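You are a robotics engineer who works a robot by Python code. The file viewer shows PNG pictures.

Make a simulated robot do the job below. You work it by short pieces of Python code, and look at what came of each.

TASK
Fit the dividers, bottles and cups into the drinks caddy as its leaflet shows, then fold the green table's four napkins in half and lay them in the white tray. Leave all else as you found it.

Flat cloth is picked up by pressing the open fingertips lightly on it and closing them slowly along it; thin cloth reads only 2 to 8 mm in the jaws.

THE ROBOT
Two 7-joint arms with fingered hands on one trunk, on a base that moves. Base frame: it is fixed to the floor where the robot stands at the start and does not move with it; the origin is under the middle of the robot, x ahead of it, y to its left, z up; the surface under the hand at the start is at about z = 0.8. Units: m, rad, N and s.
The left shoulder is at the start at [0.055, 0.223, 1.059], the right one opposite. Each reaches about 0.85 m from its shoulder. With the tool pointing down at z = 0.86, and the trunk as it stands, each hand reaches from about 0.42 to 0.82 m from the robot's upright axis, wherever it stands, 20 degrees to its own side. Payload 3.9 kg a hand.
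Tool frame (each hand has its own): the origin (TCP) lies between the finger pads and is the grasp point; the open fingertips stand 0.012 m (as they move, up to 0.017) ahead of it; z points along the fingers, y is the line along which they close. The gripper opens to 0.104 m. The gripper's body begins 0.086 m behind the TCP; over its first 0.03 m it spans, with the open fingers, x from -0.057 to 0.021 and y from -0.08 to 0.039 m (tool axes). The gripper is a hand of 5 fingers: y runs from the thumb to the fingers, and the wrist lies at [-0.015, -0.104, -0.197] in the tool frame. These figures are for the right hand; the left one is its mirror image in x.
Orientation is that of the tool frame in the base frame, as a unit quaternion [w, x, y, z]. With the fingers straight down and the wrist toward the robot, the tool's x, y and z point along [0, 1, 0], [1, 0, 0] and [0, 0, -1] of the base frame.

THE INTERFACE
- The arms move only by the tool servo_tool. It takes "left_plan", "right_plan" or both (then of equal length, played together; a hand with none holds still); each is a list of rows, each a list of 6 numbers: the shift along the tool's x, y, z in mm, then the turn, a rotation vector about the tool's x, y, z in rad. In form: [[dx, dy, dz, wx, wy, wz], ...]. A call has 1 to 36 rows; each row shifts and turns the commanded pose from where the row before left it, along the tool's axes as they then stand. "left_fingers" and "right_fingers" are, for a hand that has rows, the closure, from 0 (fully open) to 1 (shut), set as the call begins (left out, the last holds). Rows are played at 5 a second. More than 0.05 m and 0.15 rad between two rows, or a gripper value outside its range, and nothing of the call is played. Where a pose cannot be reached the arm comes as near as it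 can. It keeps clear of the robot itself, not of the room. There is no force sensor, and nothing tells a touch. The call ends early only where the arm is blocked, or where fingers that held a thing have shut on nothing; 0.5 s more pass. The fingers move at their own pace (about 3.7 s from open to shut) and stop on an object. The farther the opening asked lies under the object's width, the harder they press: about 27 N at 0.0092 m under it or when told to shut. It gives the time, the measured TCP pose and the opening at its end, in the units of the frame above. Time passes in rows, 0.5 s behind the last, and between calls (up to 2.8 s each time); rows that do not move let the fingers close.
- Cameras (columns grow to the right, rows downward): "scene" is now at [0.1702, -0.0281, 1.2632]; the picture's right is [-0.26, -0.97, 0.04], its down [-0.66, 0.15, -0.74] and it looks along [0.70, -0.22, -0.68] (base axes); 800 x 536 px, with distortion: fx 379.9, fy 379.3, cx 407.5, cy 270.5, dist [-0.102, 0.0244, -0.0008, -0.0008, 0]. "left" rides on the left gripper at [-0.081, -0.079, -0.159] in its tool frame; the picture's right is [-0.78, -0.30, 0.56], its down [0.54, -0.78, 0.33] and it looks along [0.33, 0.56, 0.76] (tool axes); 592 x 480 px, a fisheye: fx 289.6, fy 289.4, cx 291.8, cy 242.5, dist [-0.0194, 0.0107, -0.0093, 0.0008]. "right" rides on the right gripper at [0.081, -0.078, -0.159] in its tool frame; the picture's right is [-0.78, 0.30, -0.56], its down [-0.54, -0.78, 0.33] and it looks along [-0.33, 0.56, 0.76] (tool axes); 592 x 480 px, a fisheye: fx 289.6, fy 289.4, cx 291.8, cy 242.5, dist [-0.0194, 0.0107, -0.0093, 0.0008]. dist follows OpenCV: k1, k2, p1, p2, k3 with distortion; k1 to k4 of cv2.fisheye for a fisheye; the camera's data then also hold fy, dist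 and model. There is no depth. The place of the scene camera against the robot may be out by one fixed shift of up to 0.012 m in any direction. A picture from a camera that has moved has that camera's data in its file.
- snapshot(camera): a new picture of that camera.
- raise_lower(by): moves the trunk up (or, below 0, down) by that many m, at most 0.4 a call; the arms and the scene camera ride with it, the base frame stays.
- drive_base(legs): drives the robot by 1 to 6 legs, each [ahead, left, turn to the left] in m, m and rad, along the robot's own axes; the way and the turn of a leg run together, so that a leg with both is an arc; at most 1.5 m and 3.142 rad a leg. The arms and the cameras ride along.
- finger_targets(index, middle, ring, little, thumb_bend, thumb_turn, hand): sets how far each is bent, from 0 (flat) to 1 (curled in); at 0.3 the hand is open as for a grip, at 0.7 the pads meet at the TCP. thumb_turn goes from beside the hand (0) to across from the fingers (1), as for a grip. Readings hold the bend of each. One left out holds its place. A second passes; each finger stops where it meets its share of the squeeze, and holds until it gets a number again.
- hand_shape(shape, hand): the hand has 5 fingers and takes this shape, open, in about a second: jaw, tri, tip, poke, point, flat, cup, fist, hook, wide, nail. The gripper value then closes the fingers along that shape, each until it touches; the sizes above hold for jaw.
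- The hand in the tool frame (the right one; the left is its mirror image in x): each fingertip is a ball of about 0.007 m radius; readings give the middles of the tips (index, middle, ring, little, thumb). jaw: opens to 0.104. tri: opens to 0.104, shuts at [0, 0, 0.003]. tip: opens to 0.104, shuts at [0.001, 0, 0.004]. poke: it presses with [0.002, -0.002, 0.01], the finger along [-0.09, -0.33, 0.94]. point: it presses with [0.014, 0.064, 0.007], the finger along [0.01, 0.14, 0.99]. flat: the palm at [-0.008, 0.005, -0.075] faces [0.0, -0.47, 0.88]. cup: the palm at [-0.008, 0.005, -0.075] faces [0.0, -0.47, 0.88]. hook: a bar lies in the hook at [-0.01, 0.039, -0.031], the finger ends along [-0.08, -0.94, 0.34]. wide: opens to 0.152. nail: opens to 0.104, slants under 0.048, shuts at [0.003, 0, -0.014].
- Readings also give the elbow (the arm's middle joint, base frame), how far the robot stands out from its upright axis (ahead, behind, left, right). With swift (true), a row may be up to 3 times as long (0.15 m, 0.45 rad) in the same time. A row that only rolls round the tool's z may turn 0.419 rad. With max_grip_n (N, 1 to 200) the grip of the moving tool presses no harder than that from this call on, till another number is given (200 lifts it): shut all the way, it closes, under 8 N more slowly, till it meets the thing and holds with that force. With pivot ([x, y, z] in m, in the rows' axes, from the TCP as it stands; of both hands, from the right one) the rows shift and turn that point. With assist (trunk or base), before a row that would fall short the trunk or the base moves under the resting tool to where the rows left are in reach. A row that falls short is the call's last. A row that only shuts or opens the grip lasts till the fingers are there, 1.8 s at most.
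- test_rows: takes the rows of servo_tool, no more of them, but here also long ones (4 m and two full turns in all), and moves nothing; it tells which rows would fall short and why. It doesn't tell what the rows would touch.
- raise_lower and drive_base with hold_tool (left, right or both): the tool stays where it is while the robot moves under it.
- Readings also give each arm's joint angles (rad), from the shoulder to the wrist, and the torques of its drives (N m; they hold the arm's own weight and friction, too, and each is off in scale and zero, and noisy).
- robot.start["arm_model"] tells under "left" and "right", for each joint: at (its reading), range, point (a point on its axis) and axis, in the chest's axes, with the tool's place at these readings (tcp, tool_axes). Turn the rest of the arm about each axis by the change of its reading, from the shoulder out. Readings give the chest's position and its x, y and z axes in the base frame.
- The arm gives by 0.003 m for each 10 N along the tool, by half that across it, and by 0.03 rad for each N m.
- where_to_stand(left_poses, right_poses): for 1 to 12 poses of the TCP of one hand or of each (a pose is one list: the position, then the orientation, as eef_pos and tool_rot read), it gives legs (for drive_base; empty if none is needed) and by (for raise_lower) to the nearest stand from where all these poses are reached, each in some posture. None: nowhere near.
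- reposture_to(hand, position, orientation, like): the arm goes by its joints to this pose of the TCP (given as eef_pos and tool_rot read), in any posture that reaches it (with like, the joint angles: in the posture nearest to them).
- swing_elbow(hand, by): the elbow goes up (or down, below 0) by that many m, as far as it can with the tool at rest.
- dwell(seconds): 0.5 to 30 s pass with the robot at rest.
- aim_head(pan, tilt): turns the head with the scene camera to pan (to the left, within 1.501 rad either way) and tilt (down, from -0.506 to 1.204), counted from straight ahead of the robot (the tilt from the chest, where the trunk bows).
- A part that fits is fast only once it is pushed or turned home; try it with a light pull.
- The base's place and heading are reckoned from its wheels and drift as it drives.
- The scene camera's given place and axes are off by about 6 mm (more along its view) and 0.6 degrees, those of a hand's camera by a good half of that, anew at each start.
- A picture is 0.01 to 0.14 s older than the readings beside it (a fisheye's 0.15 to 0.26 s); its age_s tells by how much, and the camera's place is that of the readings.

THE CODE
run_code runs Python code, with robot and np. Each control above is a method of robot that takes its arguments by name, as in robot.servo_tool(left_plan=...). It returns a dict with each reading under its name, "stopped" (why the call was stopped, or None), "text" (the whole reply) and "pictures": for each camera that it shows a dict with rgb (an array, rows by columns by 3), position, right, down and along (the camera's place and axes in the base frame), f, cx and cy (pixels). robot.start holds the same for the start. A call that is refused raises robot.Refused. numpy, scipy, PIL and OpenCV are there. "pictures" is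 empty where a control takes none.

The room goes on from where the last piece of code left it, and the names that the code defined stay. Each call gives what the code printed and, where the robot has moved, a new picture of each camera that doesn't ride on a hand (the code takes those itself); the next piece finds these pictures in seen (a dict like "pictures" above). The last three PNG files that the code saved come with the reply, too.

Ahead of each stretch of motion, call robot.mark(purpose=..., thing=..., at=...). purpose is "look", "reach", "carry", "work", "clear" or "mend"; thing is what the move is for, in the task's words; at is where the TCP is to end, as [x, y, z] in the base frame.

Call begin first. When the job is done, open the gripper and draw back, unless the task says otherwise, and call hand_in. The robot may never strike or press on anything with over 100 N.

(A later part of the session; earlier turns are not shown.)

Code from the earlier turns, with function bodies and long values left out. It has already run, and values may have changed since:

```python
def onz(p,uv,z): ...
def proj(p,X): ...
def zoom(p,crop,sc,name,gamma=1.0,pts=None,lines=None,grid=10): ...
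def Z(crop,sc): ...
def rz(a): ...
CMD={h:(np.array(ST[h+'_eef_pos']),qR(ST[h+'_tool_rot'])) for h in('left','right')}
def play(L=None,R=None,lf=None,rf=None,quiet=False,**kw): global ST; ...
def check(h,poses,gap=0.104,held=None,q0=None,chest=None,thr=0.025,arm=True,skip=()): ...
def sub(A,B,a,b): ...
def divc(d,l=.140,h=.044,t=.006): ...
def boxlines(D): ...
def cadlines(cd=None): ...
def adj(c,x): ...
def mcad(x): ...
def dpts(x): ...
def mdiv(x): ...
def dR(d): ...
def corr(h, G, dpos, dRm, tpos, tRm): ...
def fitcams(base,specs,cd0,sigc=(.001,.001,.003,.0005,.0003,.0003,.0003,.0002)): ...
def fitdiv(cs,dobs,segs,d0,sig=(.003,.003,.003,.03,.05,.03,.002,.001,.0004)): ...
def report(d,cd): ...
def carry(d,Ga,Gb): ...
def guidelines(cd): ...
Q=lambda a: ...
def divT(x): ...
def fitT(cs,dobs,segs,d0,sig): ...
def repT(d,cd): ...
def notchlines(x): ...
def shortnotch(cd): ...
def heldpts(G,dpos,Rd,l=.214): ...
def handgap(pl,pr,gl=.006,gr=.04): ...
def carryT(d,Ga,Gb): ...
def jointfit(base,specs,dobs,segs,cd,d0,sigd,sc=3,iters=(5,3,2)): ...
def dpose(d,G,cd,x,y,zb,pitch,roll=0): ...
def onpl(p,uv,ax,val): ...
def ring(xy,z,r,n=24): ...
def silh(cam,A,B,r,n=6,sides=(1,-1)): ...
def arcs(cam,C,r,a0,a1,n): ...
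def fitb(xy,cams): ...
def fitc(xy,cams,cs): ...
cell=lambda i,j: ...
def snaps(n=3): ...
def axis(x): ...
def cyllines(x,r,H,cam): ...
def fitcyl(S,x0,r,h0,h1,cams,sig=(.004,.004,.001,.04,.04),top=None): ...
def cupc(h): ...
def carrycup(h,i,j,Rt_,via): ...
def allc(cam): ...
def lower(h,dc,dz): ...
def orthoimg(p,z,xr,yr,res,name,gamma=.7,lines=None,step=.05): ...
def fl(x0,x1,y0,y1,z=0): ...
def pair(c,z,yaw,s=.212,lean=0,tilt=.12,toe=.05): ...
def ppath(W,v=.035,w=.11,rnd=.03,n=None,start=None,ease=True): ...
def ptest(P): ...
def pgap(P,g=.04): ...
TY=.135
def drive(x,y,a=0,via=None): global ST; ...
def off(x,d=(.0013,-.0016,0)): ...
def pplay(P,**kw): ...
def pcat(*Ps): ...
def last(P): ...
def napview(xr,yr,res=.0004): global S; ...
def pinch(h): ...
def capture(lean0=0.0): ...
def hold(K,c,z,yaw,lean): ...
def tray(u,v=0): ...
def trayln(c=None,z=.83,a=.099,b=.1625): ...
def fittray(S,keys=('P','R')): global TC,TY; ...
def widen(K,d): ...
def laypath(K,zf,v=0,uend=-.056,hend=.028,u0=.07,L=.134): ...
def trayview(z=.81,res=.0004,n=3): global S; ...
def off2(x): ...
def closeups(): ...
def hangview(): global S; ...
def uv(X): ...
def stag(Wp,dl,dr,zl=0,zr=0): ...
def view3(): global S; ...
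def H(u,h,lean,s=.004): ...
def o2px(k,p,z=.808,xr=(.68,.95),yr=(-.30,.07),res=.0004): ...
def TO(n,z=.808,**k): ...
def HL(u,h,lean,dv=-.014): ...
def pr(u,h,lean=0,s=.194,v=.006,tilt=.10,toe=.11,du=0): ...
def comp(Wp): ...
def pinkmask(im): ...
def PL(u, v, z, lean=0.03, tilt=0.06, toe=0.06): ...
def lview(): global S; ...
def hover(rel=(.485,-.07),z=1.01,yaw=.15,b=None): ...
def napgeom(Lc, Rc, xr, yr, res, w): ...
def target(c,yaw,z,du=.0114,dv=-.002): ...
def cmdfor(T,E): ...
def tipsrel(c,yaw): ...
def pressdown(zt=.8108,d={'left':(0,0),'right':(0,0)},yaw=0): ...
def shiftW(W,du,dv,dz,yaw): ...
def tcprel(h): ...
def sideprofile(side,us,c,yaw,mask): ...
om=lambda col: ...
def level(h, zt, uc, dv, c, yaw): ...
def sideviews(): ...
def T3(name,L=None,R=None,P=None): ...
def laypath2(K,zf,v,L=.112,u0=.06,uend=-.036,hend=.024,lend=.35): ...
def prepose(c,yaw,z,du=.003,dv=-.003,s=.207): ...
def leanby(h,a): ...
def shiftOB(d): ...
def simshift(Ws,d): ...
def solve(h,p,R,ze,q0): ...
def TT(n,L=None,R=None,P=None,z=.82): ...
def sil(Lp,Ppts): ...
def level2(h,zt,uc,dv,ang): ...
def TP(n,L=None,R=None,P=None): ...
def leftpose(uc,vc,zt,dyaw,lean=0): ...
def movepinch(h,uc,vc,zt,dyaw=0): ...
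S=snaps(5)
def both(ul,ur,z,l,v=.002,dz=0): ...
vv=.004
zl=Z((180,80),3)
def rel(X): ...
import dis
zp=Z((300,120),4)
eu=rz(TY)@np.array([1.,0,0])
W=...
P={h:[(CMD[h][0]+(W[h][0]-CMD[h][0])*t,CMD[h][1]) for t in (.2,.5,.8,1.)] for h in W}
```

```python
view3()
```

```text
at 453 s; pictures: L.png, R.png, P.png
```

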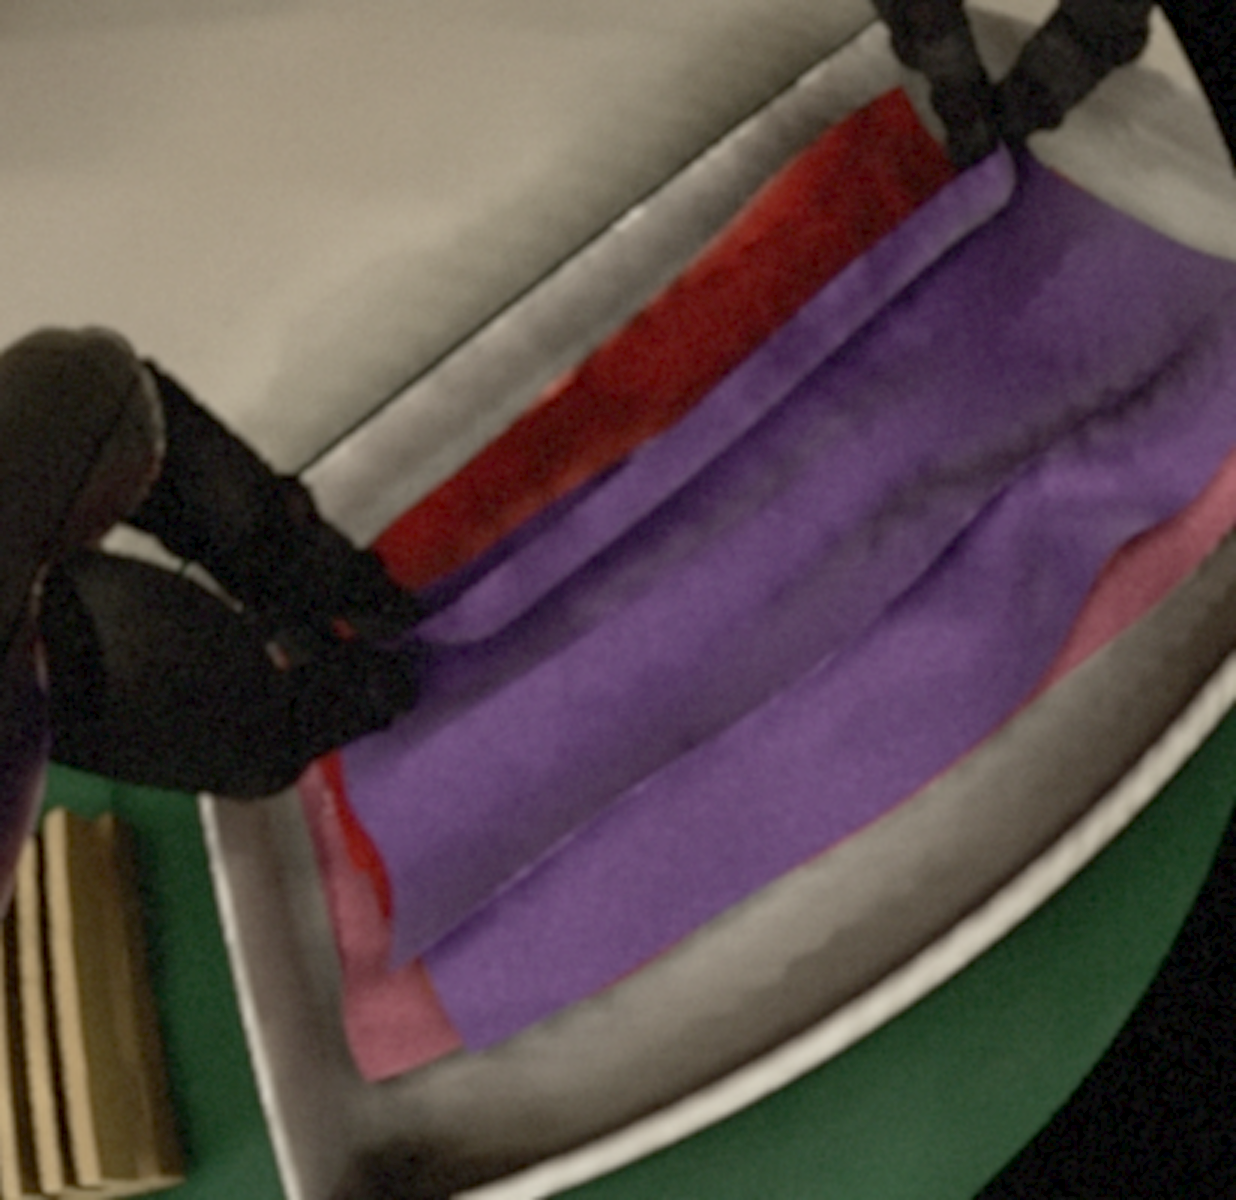

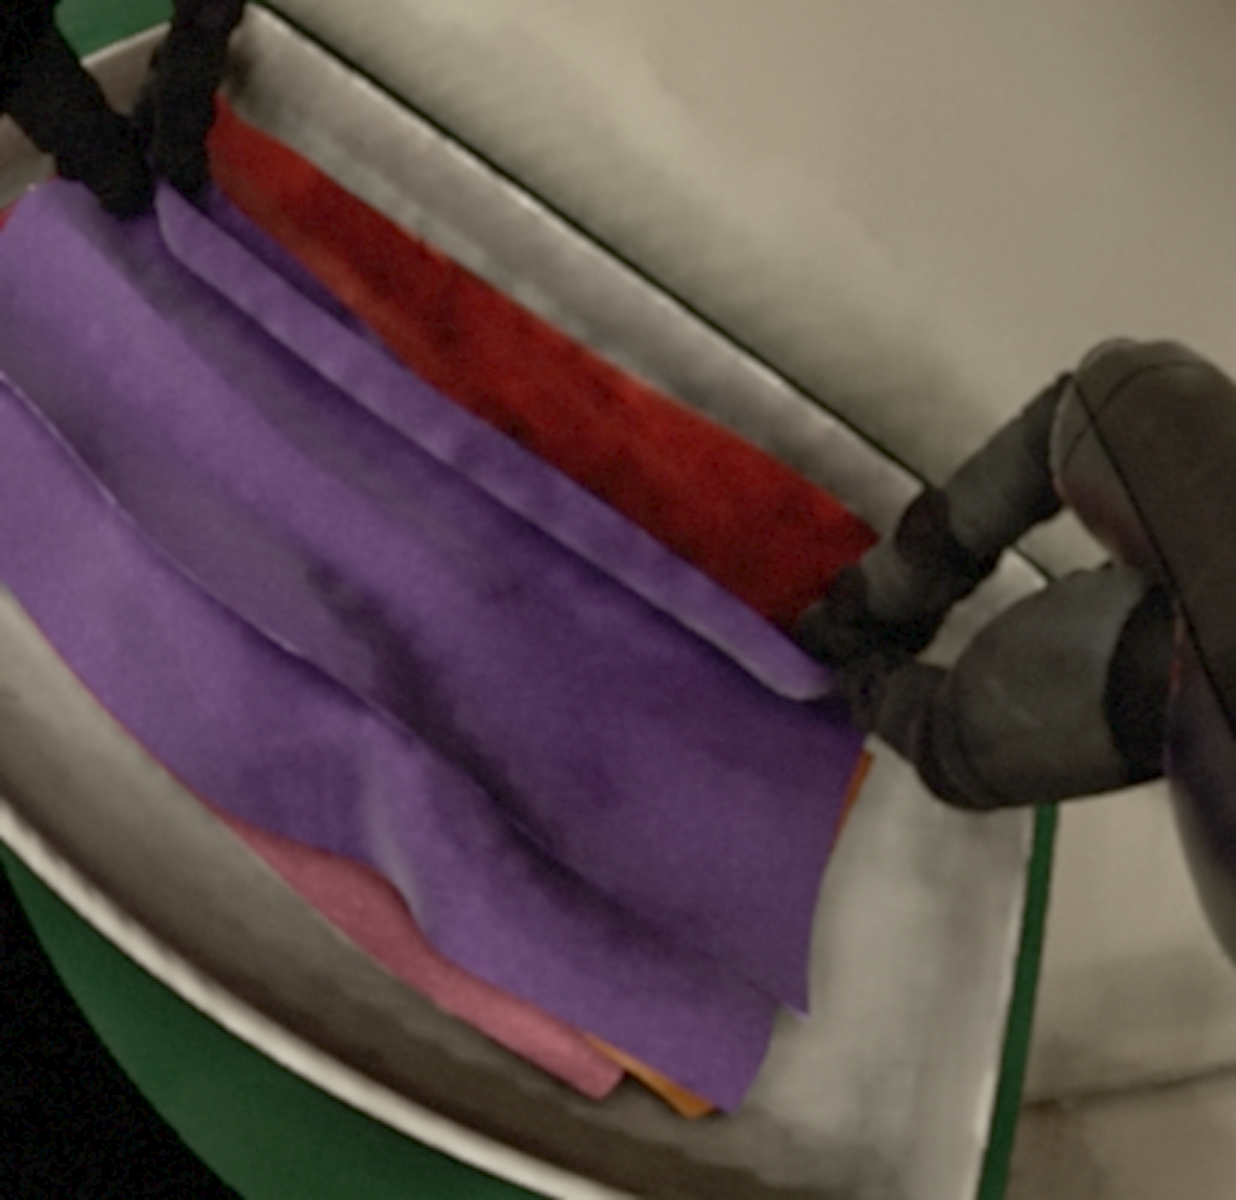

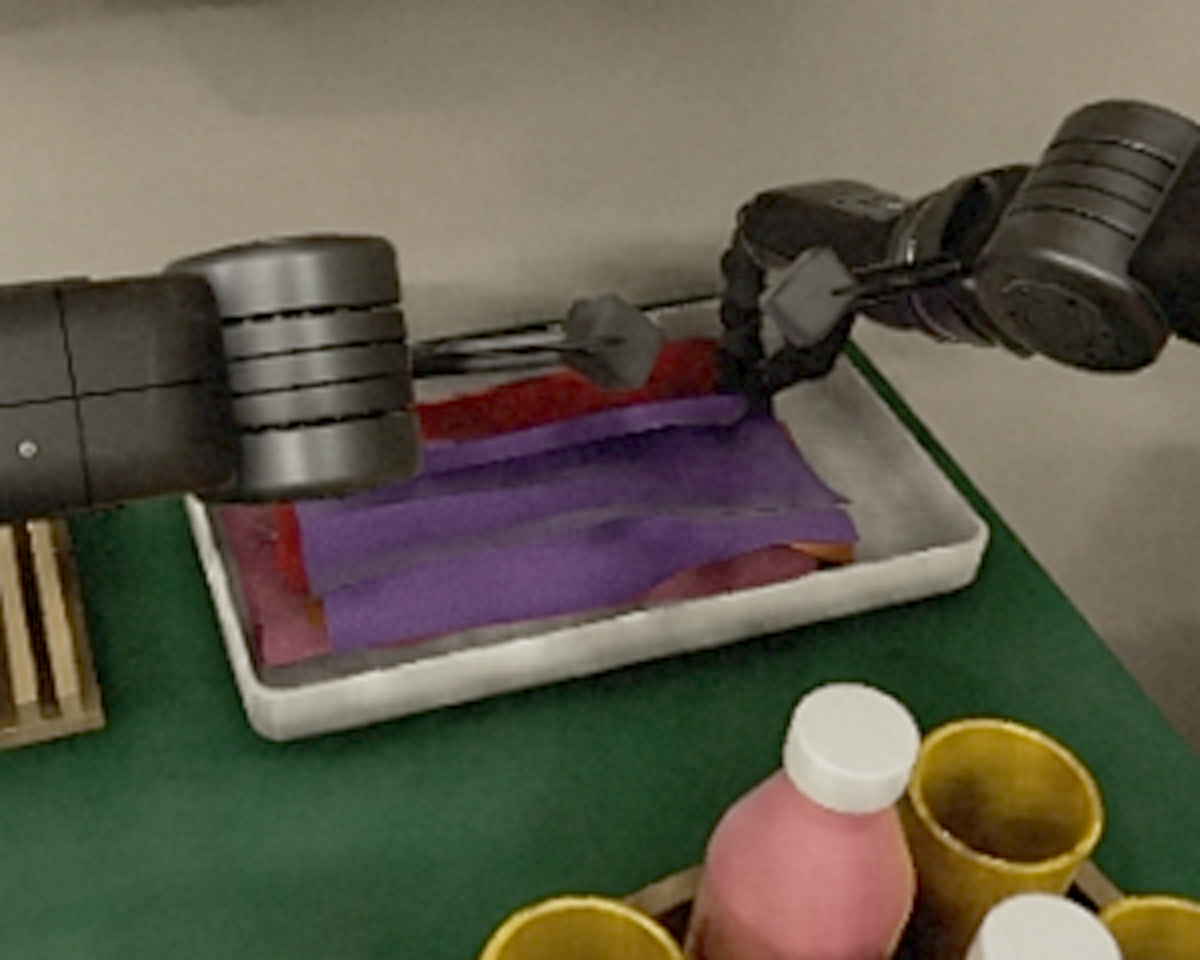

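```python
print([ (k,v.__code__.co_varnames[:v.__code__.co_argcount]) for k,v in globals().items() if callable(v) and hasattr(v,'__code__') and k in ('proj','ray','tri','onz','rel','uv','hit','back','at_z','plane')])
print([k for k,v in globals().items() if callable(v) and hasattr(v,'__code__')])
T3('top left',L=(392,966),P=(311,597))
T3('bot left',L=(472,1052),P=(333,651))
T3('top right',R=(808,1018),P=(850,502))
T3('bot right',R=(733,1112),P=(857,540))
```

```text
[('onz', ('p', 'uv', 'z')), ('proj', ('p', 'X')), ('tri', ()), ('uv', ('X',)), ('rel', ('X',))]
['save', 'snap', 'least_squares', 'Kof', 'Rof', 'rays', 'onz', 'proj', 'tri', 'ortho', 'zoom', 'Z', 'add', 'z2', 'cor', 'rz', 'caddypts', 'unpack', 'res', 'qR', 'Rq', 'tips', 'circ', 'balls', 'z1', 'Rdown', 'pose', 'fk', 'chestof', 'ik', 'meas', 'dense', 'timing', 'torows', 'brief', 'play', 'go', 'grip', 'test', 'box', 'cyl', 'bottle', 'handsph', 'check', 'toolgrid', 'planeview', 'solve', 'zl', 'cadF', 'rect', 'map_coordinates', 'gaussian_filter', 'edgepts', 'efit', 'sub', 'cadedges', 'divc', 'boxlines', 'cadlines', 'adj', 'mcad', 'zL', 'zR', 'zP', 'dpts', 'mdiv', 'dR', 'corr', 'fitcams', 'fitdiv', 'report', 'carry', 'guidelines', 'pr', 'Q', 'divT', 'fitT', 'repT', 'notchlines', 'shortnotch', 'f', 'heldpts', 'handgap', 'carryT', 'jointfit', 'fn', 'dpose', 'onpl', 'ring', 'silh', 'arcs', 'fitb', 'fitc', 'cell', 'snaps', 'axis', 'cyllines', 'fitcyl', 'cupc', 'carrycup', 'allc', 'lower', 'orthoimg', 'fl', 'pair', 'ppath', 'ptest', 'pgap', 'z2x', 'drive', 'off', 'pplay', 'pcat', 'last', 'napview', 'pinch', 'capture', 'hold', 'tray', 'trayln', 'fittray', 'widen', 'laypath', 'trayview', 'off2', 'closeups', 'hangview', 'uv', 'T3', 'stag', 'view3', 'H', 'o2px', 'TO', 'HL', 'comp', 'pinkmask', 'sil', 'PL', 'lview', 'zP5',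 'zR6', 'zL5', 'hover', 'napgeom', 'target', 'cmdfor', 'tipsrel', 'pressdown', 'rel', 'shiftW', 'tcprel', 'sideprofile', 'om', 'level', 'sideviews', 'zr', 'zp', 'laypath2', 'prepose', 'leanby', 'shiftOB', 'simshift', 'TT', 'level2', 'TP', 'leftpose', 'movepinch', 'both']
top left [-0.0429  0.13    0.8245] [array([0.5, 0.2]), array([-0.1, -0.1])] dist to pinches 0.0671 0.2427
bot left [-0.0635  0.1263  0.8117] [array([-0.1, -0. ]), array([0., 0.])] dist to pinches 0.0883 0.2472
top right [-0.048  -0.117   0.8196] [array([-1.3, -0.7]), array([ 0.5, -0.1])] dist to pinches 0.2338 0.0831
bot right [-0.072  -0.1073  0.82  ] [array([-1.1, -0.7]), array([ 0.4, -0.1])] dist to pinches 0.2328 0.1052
at 453 s; pictures: none, as the robot has not moved
```

```python
def edge3(Ppts,Cpts,cam,zf):
    C=np.array([zf(*q) for q in Cpts],float)
    t=np.linspace(0,len(C)-1,400); Cd=np.c_[np.interp(t,range(len(C)),C[:,0]),np.interp(t,range(len(C)),C[:,1])]
    out=[]
    for q in Ppts:
        best=None
        for z in np.arange(.80,.86,.0005):
            X=np.array(onz(S['P'],zp(*q),z)).reshape(-1)[:3]
            p=np.array(proj(S[cam],X)).reshape(-1)[:2]
            d=np.linalg.norm(Cd-p,axis=1).min()
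            if best is None or d<best[0]: best=(d,X)
        out.append(np.r_[uv(best[1]),best[0]])
    return np.round(out,4)
print('top');print(edge3([(350,586),(400,572),(450,558),(500,545),(550,530),(600,517),(650,511)],[(392,966),(520,880),(640,790),(830,660),(930,565),(1000,490),(1080,440)],'L',zl))
print('bot');print(edge3([(380,643),(450,632),(500,623),(550,614),(600,607),(640,598),(690,568),(740,553)],[(472,1052),(620,985),(800,870),(1000,730),(1060,650),(1090,590),(1120,550),(1180,510),(1236,450)],'L',zl))
```

```text
top
[[-0.0396  0.1125  0.8225  0.1606]
 [-0.0379  0.0905  0.823   0.2993]
 [-0.0367  0.0682  0.824   0.223 ]
 [-0.0391  0.047   0.828   0.1048]
 [-0.0434  0.0266  0.835   0.2515]
 [-0.0422  0.0037  0.8355  0.2785]
 [-0.0395 -0.021   0.8305  0.235 ]]
bot
[[-0.0639  0.1066  0.811   0.2353]
 [-0.0633  0.0764  0.808   0.1047]
 [-0.0639  0.0546  0.8075  0.6362]
 [-0.064   0.0323  0.8065  0.1811]
 [-0.0661  0.0104  0.8065  0.6074]
 [-0.0628 -0.0098  0.803   0.1543]
 [-0.0591 -0.0338  0.811   0.0644]
 [-0.0669 -0.0522  0.822   0.1345]]
at 453 s; pictures: none, as the robot has not moved
```

```python
B0={h:(CMD[h][0].copy(),CMD[h][1].copy(),uv(pinch(h)).copy()) for h in CMD}
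ev=rz(TY)@np.array([0,1.,0])
def at2(l,r,dv=(0,0)):
    o={}
    for h,q,d in (('left',l,dv[0]),('right',r,dv[1])):
        p,R,u0=B0[h]
        o[h]=(p+eu*(q[0]-u0[0])+ev*d+np.array([0,0,q[1]-u0[2]]),R)
    return o
W=[at2((.017,.858),(.031,.861)),at2((-.002,.882),(.008,.891)),at2((-.032,.899),(-.03,.915)),at2((-.064,.905),(-.071,.924))]
P=ppath(W,v=.02,rnd=.015)
print(len(P['left']))
print(ptest(P))
for h in P: print(h,check(h,P[h],0.0,0.02,()))
```

```text
10
every row is in reach
left fingertips at the last pose, as now bent (base frame): [[0.761, 0.001, 0.907], [0.759, 0.02, 0.906], [0.734, 0.037, 0.971], [0.732, 0.049, 0.975], [0.748, 0.008, 0.904]]
right fingertips at the last pose, as now bent (base frame): [[0.781, -0.185, 0.922], [0.797, -0.2, 0.927], [0.769, -0.227, 0.986], [0.77, -0.239, 0.989], [0.782, -0.199, 0.924]]
Traceback (most recent call last):
  File "code361", line 13, in <module>
    for h in P: print(h,check(h,P[h],0.0,0.02,()))
                        ~~~~~^^^^^^^^^^^^^^^^^^^^
  File "code12", line 99, in check
    if held is not None: C=np.r_[C,held[0]]; r=np.r_[r,np.full(len(held[0]),held[1])]; nm=nm+['held']*len(held[0])
                                   ~~~~^^^
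TypeError: 'float' object is not subscriptable
at 453 s; pictures: scene
```

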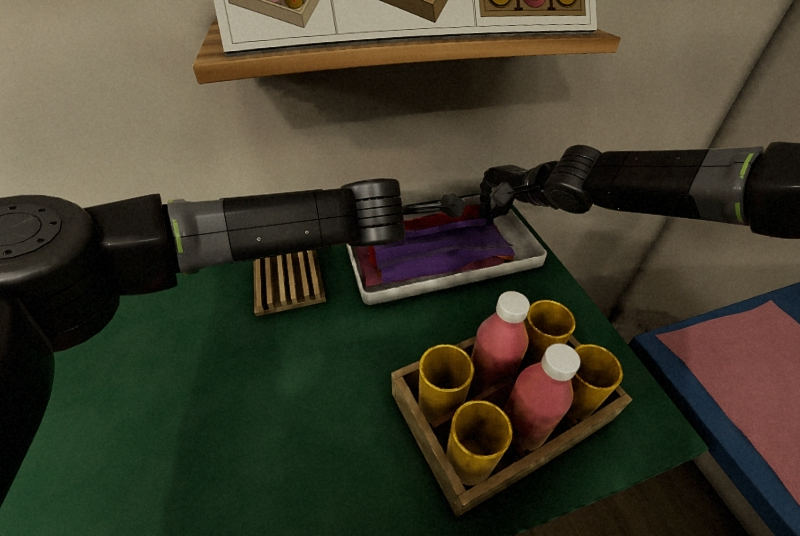

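```python
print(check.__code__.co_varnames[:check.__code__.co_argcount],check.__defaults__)
for h in P: print(h,check(h,P[h],gap=0.0,thr=0.03))
print([round(float(np.linalg.norm(a[0]-b[0])),4) for a,b in zip(P['left'],P['right'])], np.linalg.norm(CMD['left'][0]-CMD['right'][0]))
```

```text
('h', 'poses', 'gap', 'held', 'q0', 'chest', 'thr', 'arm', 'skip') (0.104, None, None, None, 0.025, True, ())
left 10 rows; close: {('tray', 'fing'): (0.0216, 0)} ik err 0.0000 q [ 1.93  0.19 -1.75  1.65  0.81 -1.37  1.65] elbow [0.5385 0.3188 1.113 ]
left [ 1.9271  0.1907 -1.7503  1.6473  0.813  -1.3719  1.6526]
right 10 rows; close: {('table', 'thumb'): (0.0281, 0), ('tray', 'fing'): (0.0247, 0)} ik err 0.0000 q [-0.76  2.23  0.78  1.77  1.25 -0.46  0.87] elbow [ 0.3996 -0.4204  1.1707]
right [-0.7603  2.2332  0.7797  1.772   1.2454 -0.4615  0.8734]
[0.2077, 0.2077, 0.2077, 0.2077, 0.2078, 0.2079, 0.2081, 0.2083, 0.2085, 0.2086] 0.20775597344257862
at 453 s; pictures: none, as the robot has not moved
```

```python
robot.mark(purpose='mend',thing='purple napkin',at=[float(x) for x in P['right'][-1][0]])
r=pplay(P)
for h in ('left','right'): print(h,uv(pinch(h)))
```

```text
left pos [0.7568 0.0105 0.9106] err mm [-0.6 -1.3  1.4] rot err [ 0.003 -0.003  0.001] gap 0.0 elbow [0.536, 0.318, 1.119] 
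   q [1.948, 0.187, -1.765, 1.651, 0.827, -1.368, 1.665] tq [17.87, 2.18, 4.16, -1.48, -0.96, -0.89, -0.23]
right pos [ 0.7817 -0.1939  0.9244] err mm [-0.8  0.8  0.1] rot err [ 0.007  0.    -0.002] gap 0.003 elbow [0.397, -0.418, 1.176] 
   q [-0.735, 2.244, 0.75, 1.78, 1.241, -0.45, 0.901] tq [14.85, 3.82, 6.06, -3.73, -0.55, 0.13, -0.11]
left [-0.0642  0.1062  0.9055]
right [-0.0719 -0.0996  0.9235]
at 455 s; pictures: scene
```

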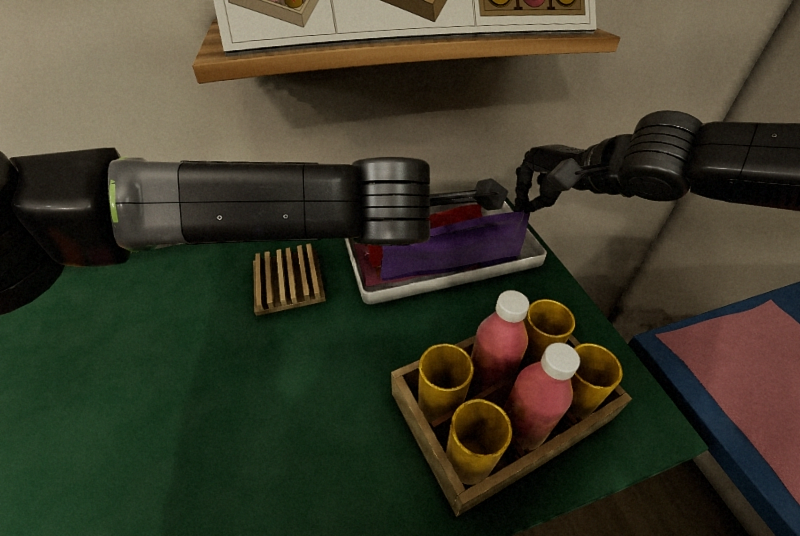

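```python
view3()
```

```text
at 456 s; pictures: L.png, R.png, P.png
```

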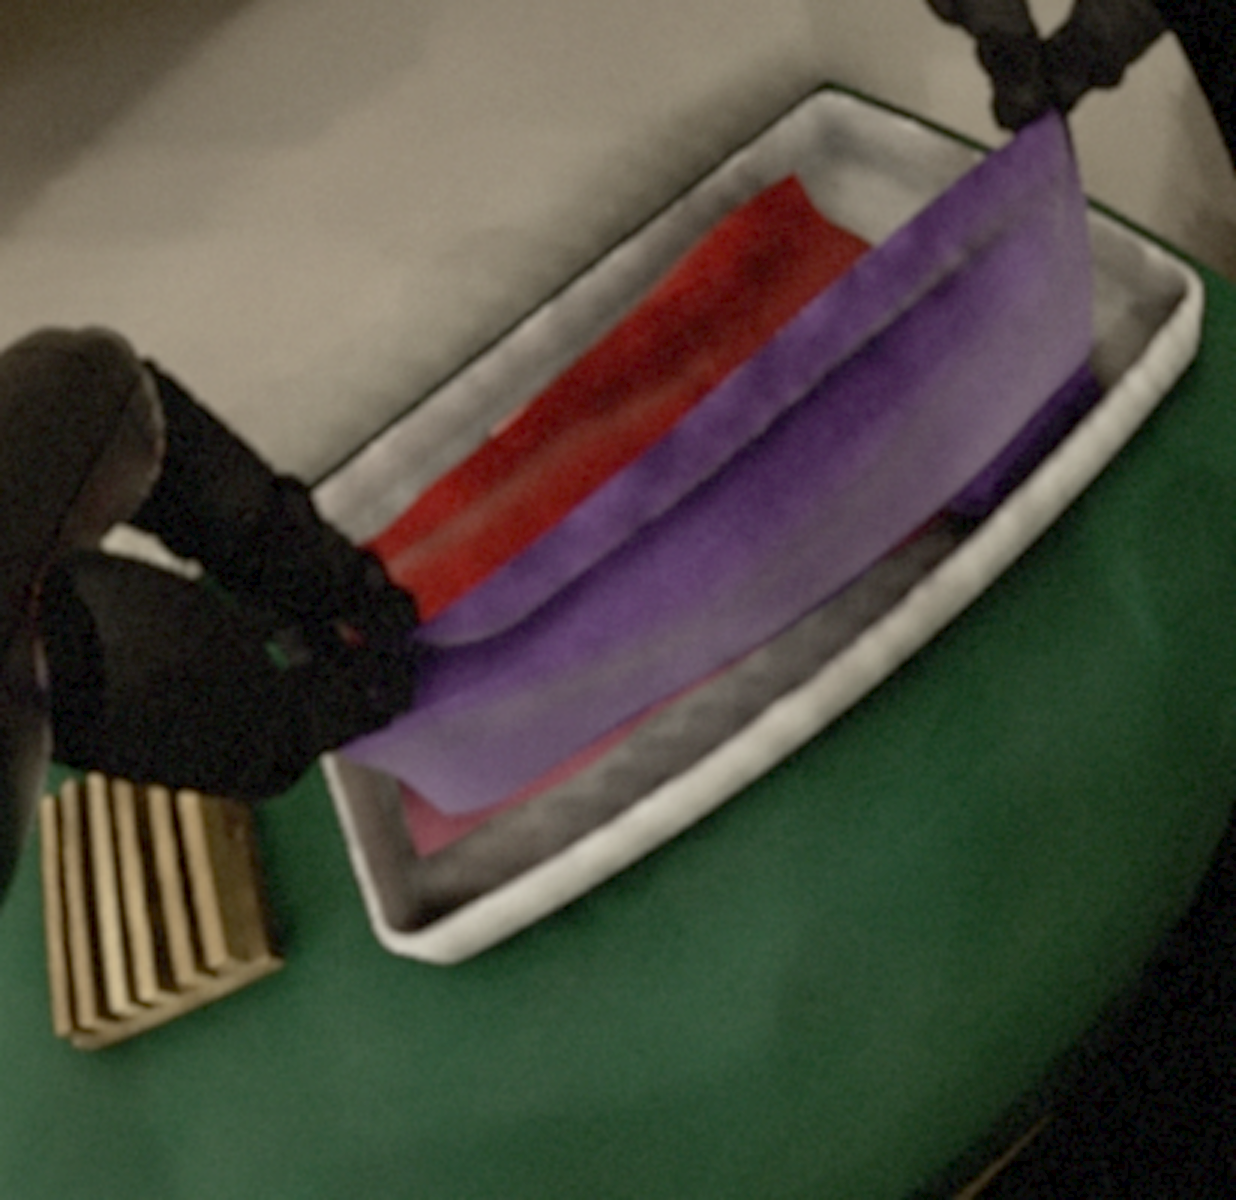

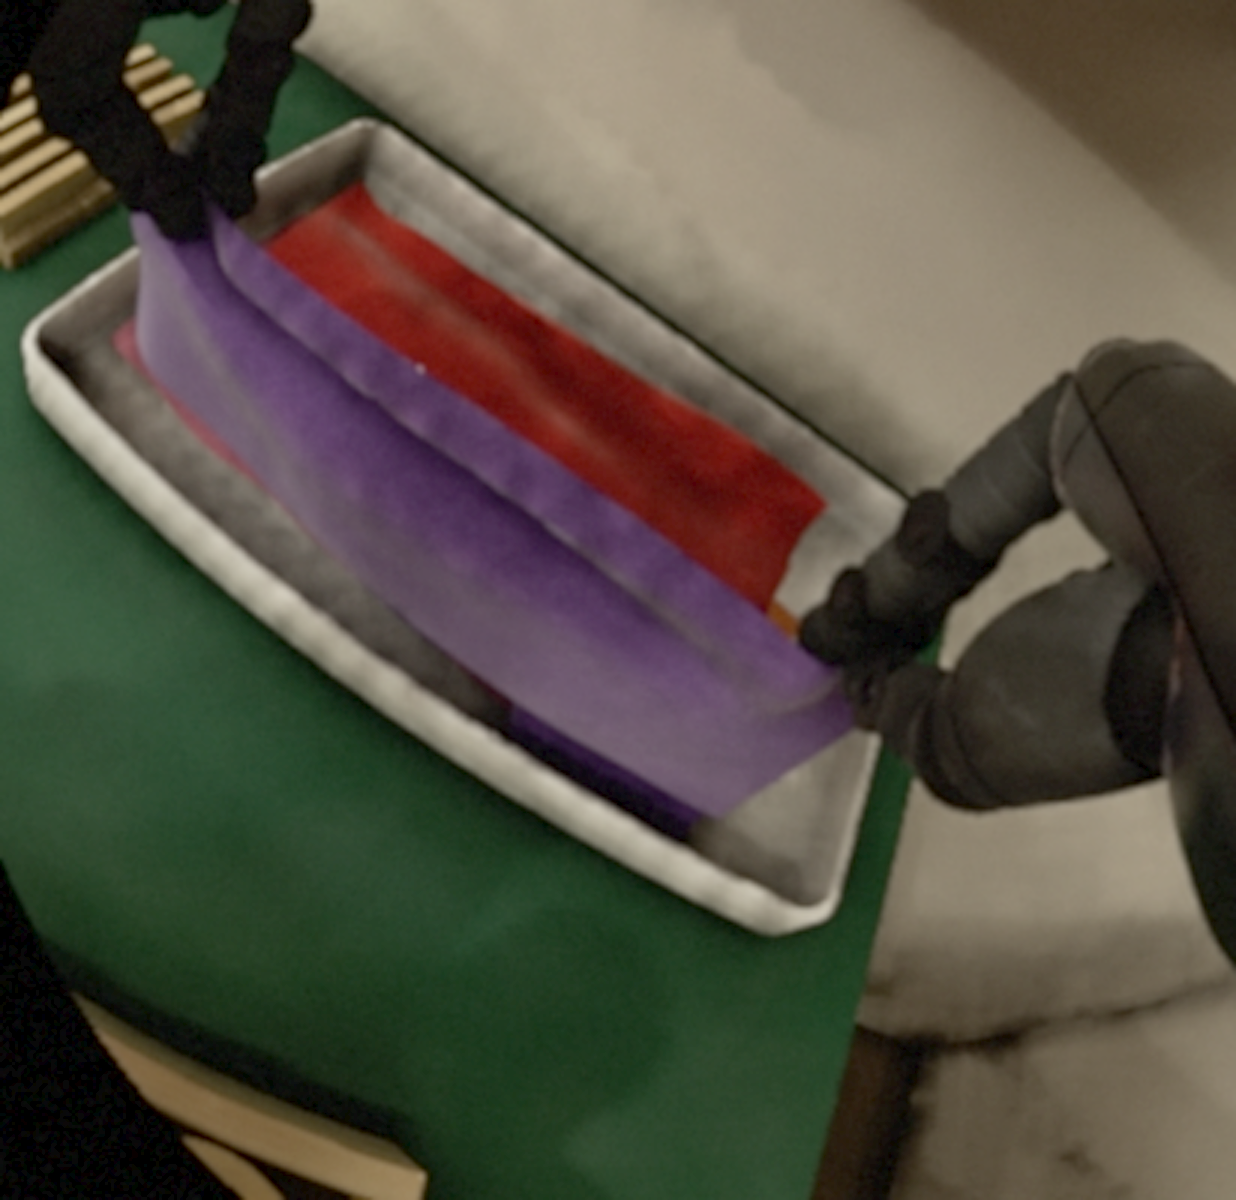

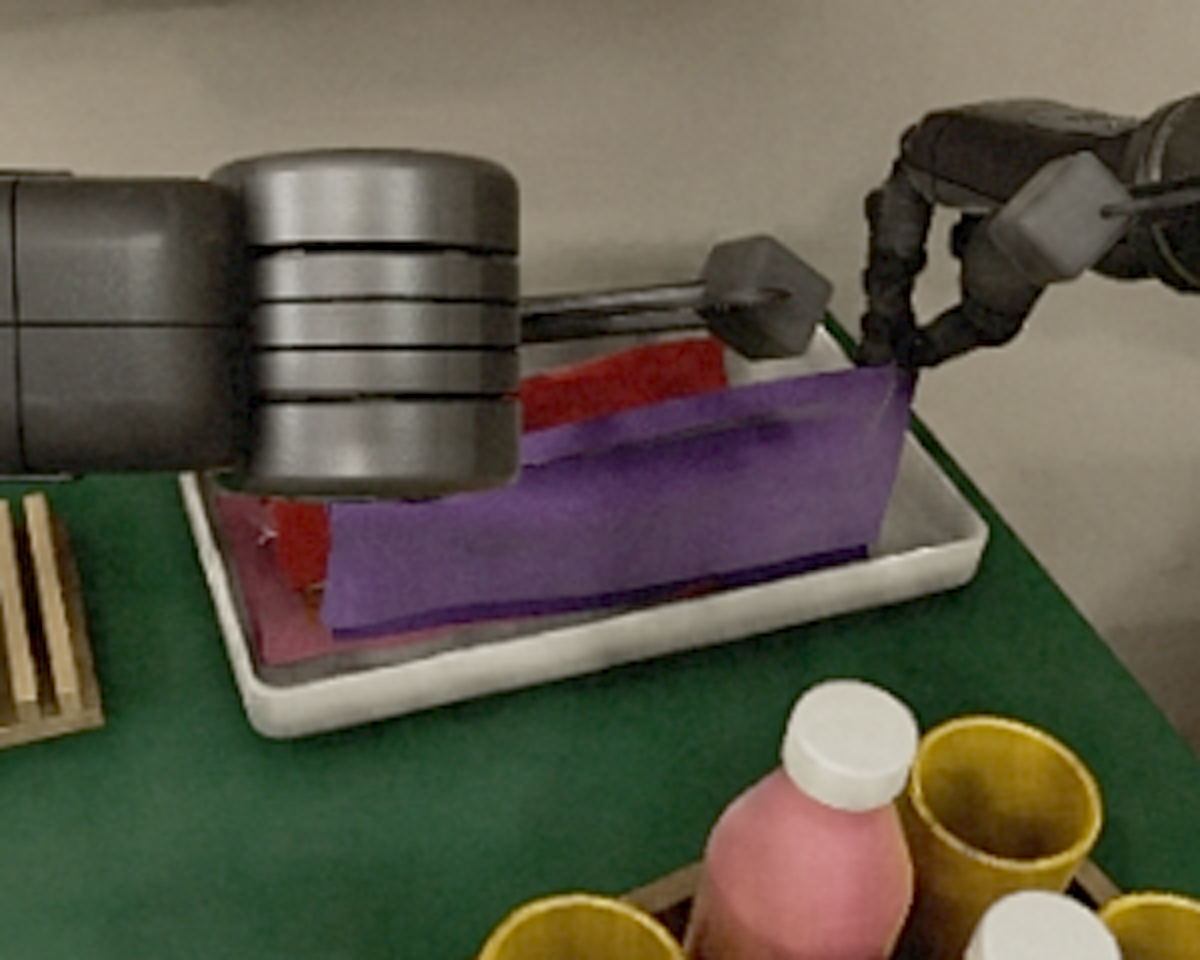

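```python
T3('top left',L=(450,810),R=(143,362),P=(322,626))
T3('top right',L=(1090,358),R=(720,818),P=(877,543))
T3('bot right',L=(1103,392),R=(688,842))
print('top');print(edge3([(380,620),(450,607),(550,597),(620,592),(700,577),(780,560),(840,549)],[(450,812),(490,808),(600,740),(760,645),(860,565),(950,500),(1020,430),(1090,358)],'L',zl))
for q in [(333,639),(400,631),(500,619),(600,606)]:
    print(q,[np.round(uv(np.array(onz(S['P'],zp(*q),z)).reshape(-1)[:3]),3) for z in (.807,.812,.817)])
zoom(S['P'],(370,235,530,290),8,'P2.png',.6,grid=0)
```

```text
top left [-0.0609  0.1299  0.8218] [array([4.2, 0.4]), array([ 0.2, -4.5]), array([-0.1,  0.8])] dist to pinches 0.0871 0.2512
top right [-0.07   -0.1197  0.8104] [array([ 0.2, -1.8]), array([-0.7, -0.2]), array([-0.2,  0.6])] dist to pinches 0.2452 0.1149
bot right [-0.0788 -0.1162  0.8008] [array([0.1, 0.2]), array([ 0.1, -0.2])] dist to pinches 0.2463 0.1239
top
[[-0.0694  0.1077  0.829   0.0774]
 [-0.0708  0.0789  0.8295  0.1649]
 [-0.0737  0.0369  0.826   0.2049]
 [-0.069   0.0031  0.815   0.1329]
 [-0.0744 -0.0307  0.8195  0.1863]
 [-0.076  -0.0672  0.821   0.2181]
 [-0.0748 -0.0973  0.8185  0.2258]]
(333, 639) [array([-0.054,  0.124,  0.807]), array([-0.058,  0.125,  0.812]), array([-0.063,  0.126,  0.817])]
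(400, 631) [array([-0.057,  0.096,  0.807]), array([-0.062,  0.097,  0.812]), array([-0.066,  0.099,  0.817])]
(500, 619) [array([-0.062,  0.054,  0.807]), array([-0.067,  0.056,  0.812]), array([-0.071,  0.057,  0.817])]
(600, 606) [array([-0.067,  0.011,  0.807]), array([-0.072,  0.013,  0.812]), array([-0.076,  0.015,  0.817])]
at 456 s; pictures: P2.png
```

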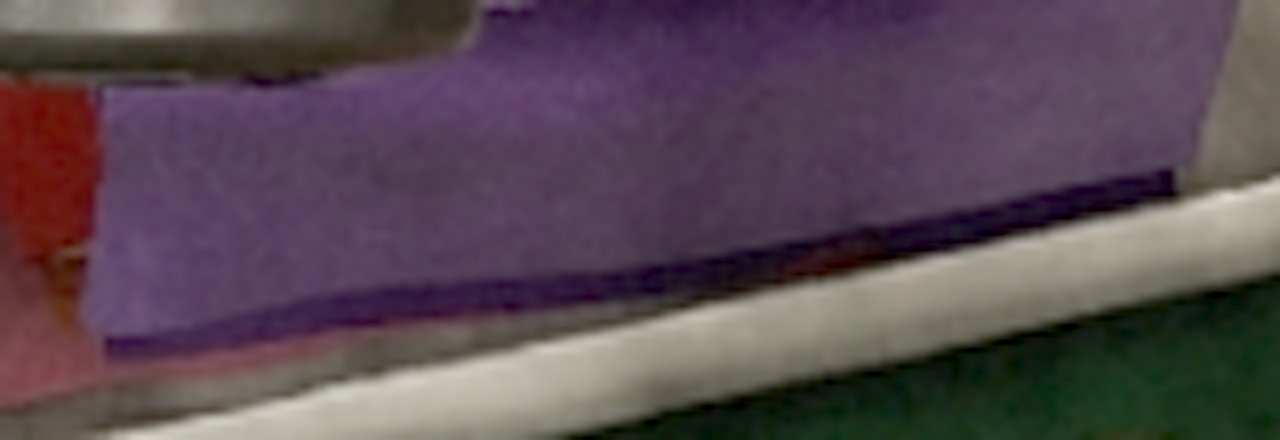

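```python
W=[at2((-.060,.892),(-.067,.911)),at2((-.048,.883),(-.054,.901)),at2((-.028,.871),(-.030,.885))]
P=ppath(W,v=.012,rnd=.01)
print(len(P['left']))
robot.mark(purpose='mend',thing='purple napkin',at=[float(x) for x in P['right'][-1][0]])
r=pplay(P)
for h in ('left','right'): print(h,uv(pinch(h)))
```

```text
7
left pos [0.792  0.0174 0.8759] err mm [-0.7 -1.2  0.7] rot err [ 0.004 -0.001  0.001] gap 0.0 elbow [0.54, 0.315, 1.093] 
   q [1.869, 0.176, -1.794, 1.527, 0.763, -1.271, 1.621] tq [18.13, 1.36, 4.17, -1.42, -1.13, -0.67, -0.23]
right pos [ 0.8223 -0.1863  0.8852] err mm [-0.5  0.7 -0.1] rot err [ 0.004  0.003 -0.004] gap 0.003 elbow [0.436, -0.392, 1.161] 
   q [-0.887, 2.354, 0.766, 1.613, 1.203, -0.353, 0.941] tq [15.69, 2.07, 6.26, -3.48, -0.59, 0.16, 0.0]
left [-0.0283  0.1064  0.8708]
right [-0.0306 -0.0998  0.8843]
at 458 s; pictures: scene
```

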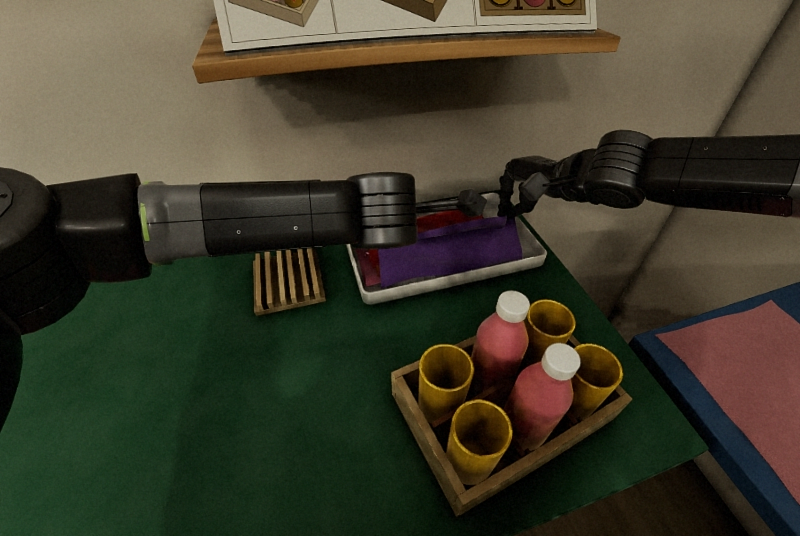

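```python
view3()
```

```text
at 458 s; pictures: L.png, R.png, P.png
```

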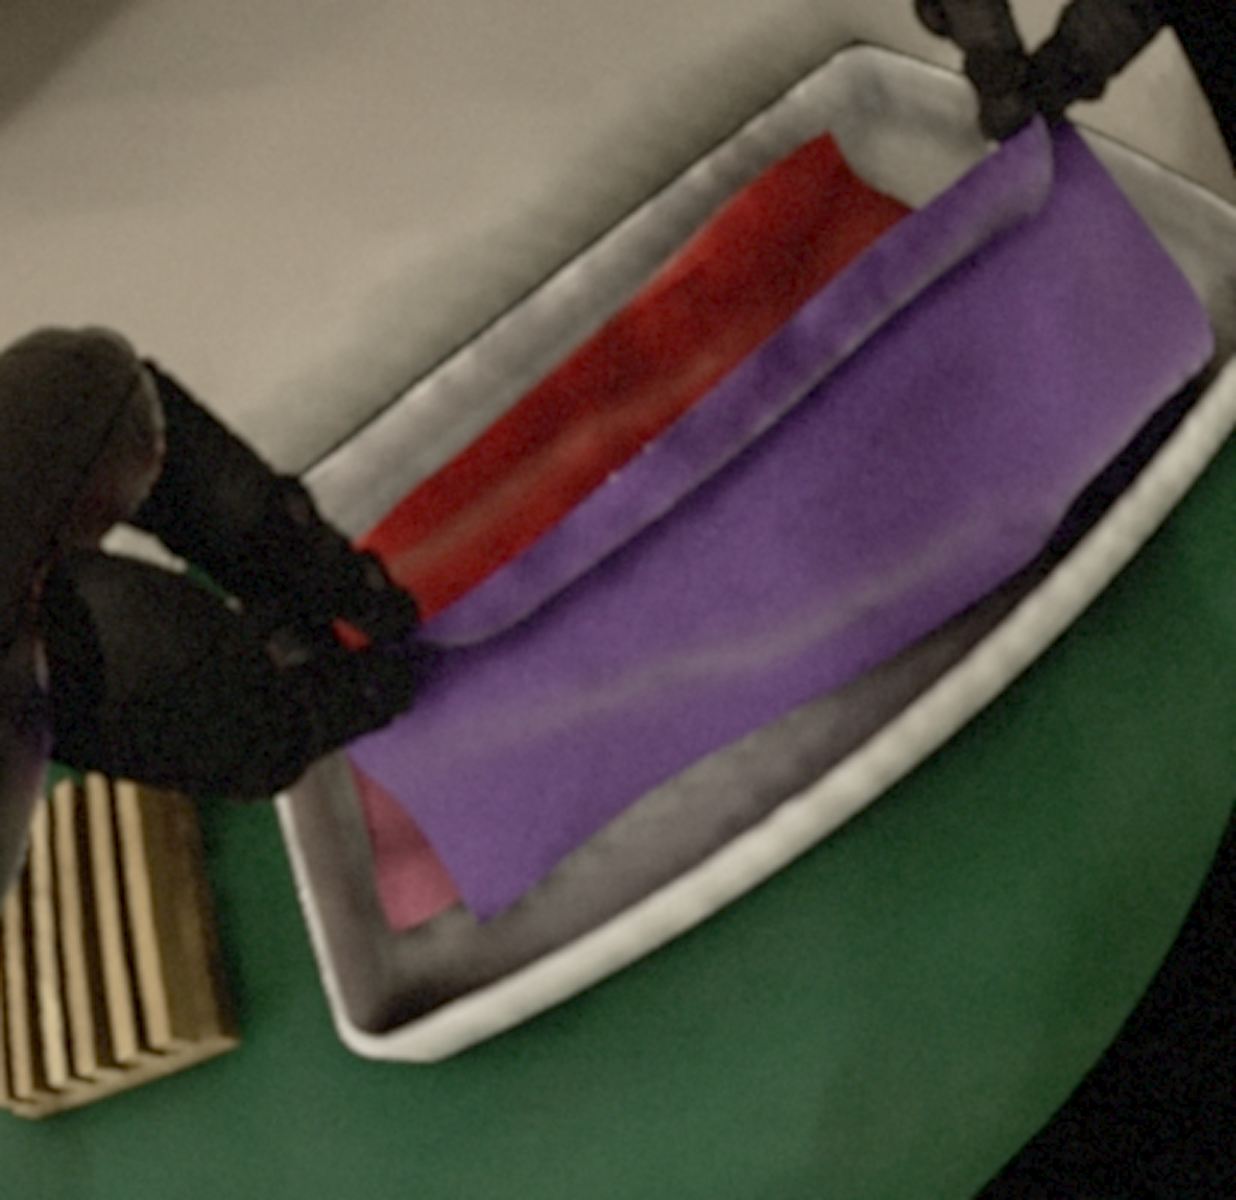

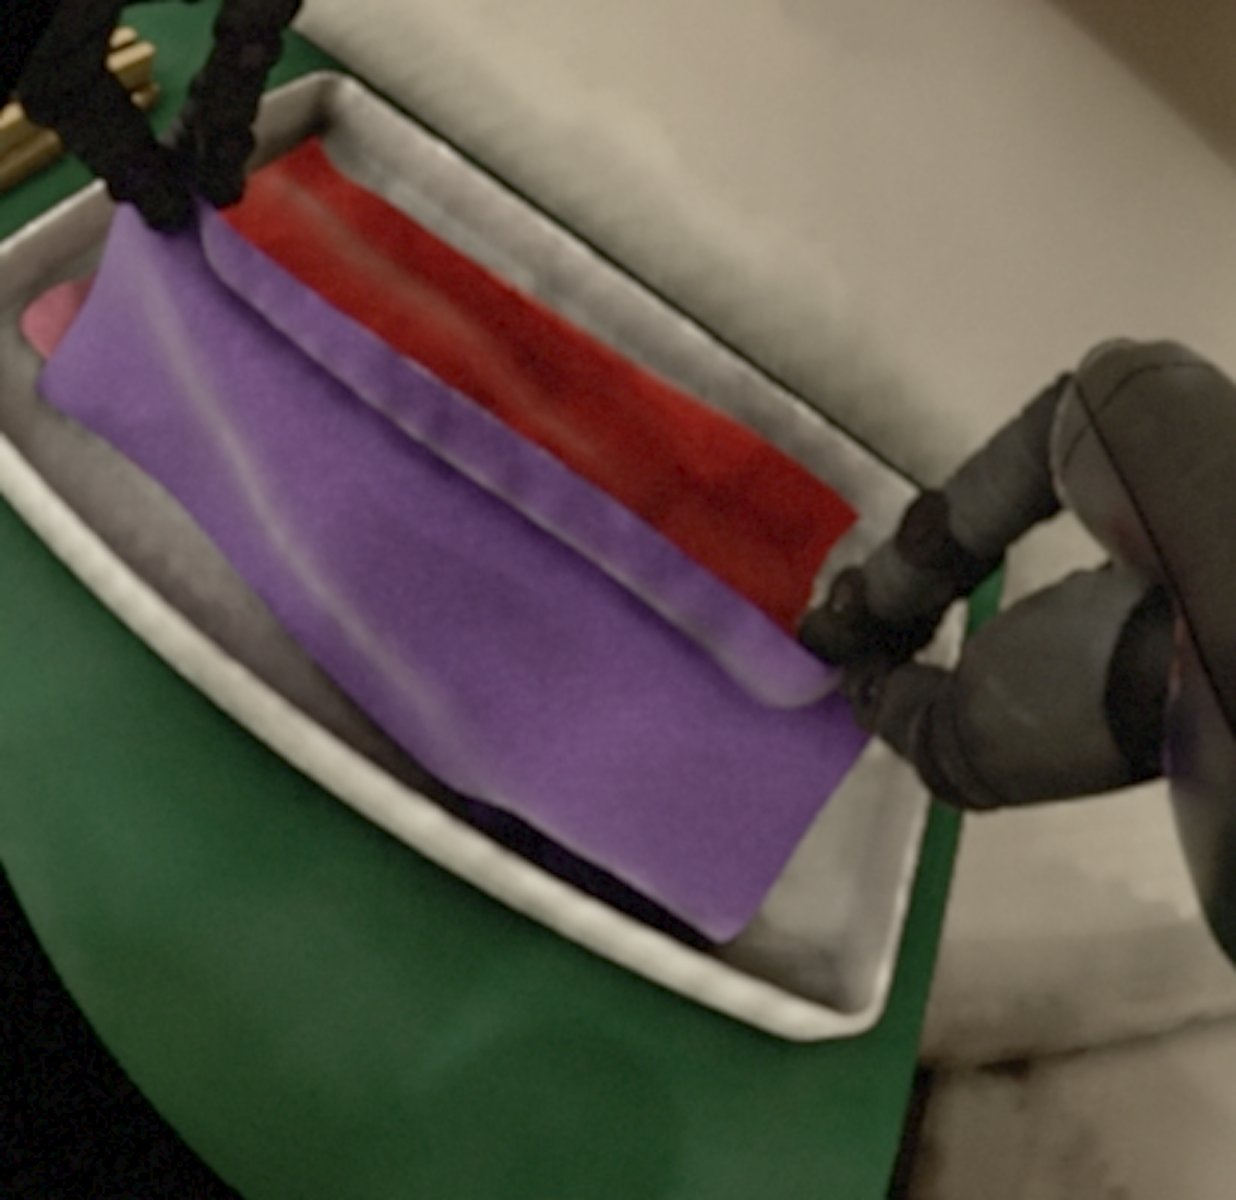

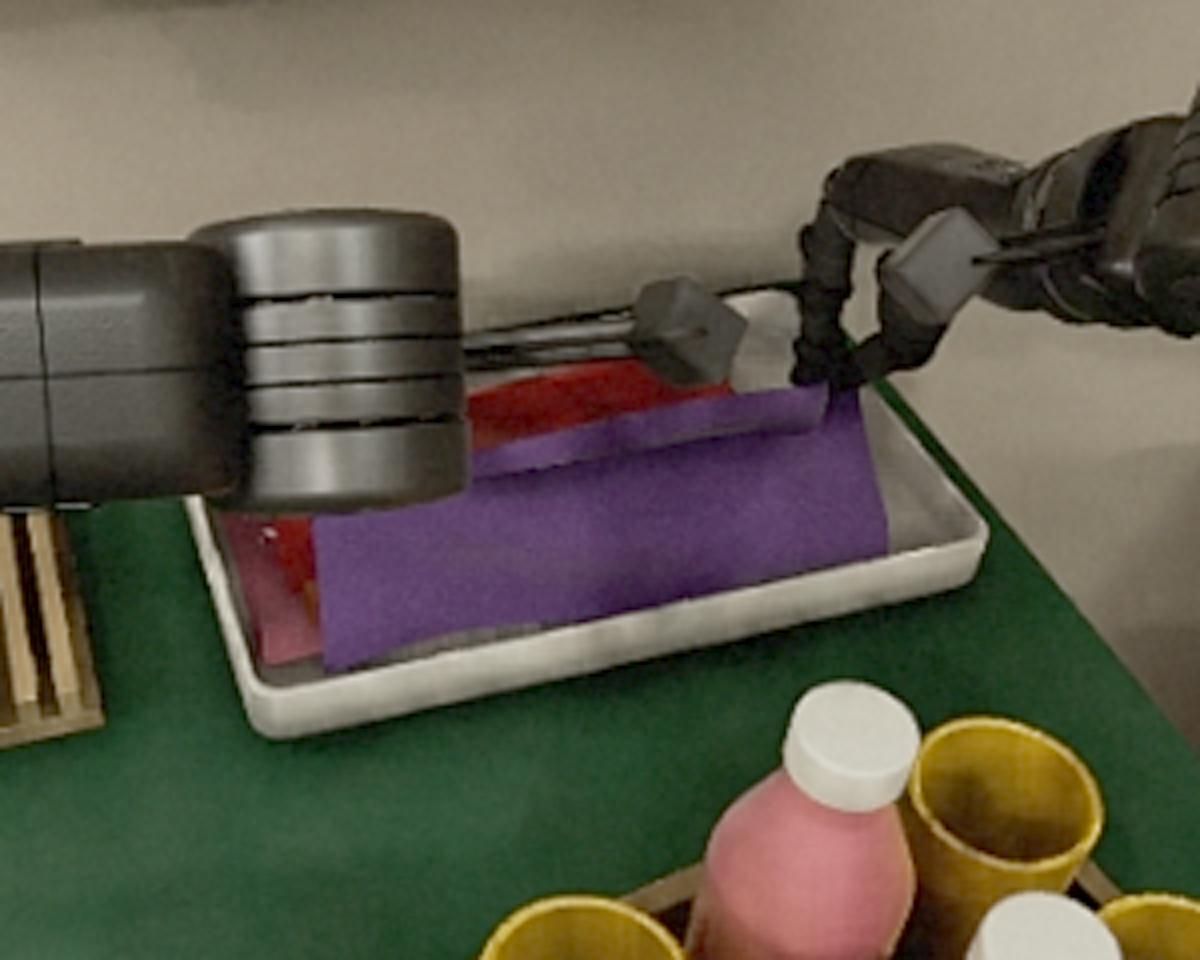

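```python
T3('top left',L=(482,922),R=(38,388),P=(326,670))
T3('top right',L=(1213,352),R=(726,942))
T3('top right bulge',L=(1208,325),R=(750,915),P=(886,525))
zoom(S['R'],(100,300,280,430),7,'R2.png',.4,grid=0)
zoom(S['L'],(480,160,592,300),7,'L2.png',.4,grid=0)
```

```text
top left [-0.0672  0.1302  0.8039] [array([ 0.2, -0.6]), array([-0.3, -0.4]), array([0.1, 0.3])] dist to pinches 0.0811 0.2464
top right [-0.0826 -0.1192  0.813 ] [array([0.1, 0.1]), array([ 0.1, -0.1])] dist to pinches 0.2392 0.0903
top right bulge [-0.0809 -0.1135  0.8314] [array([-0.7, -4.3]), array([-2.4,  0.1]), array([0.1, 1. ])] dist to pinches 0.2295 0.0742
at 458 s; pictures: R2.png, L2.png
```

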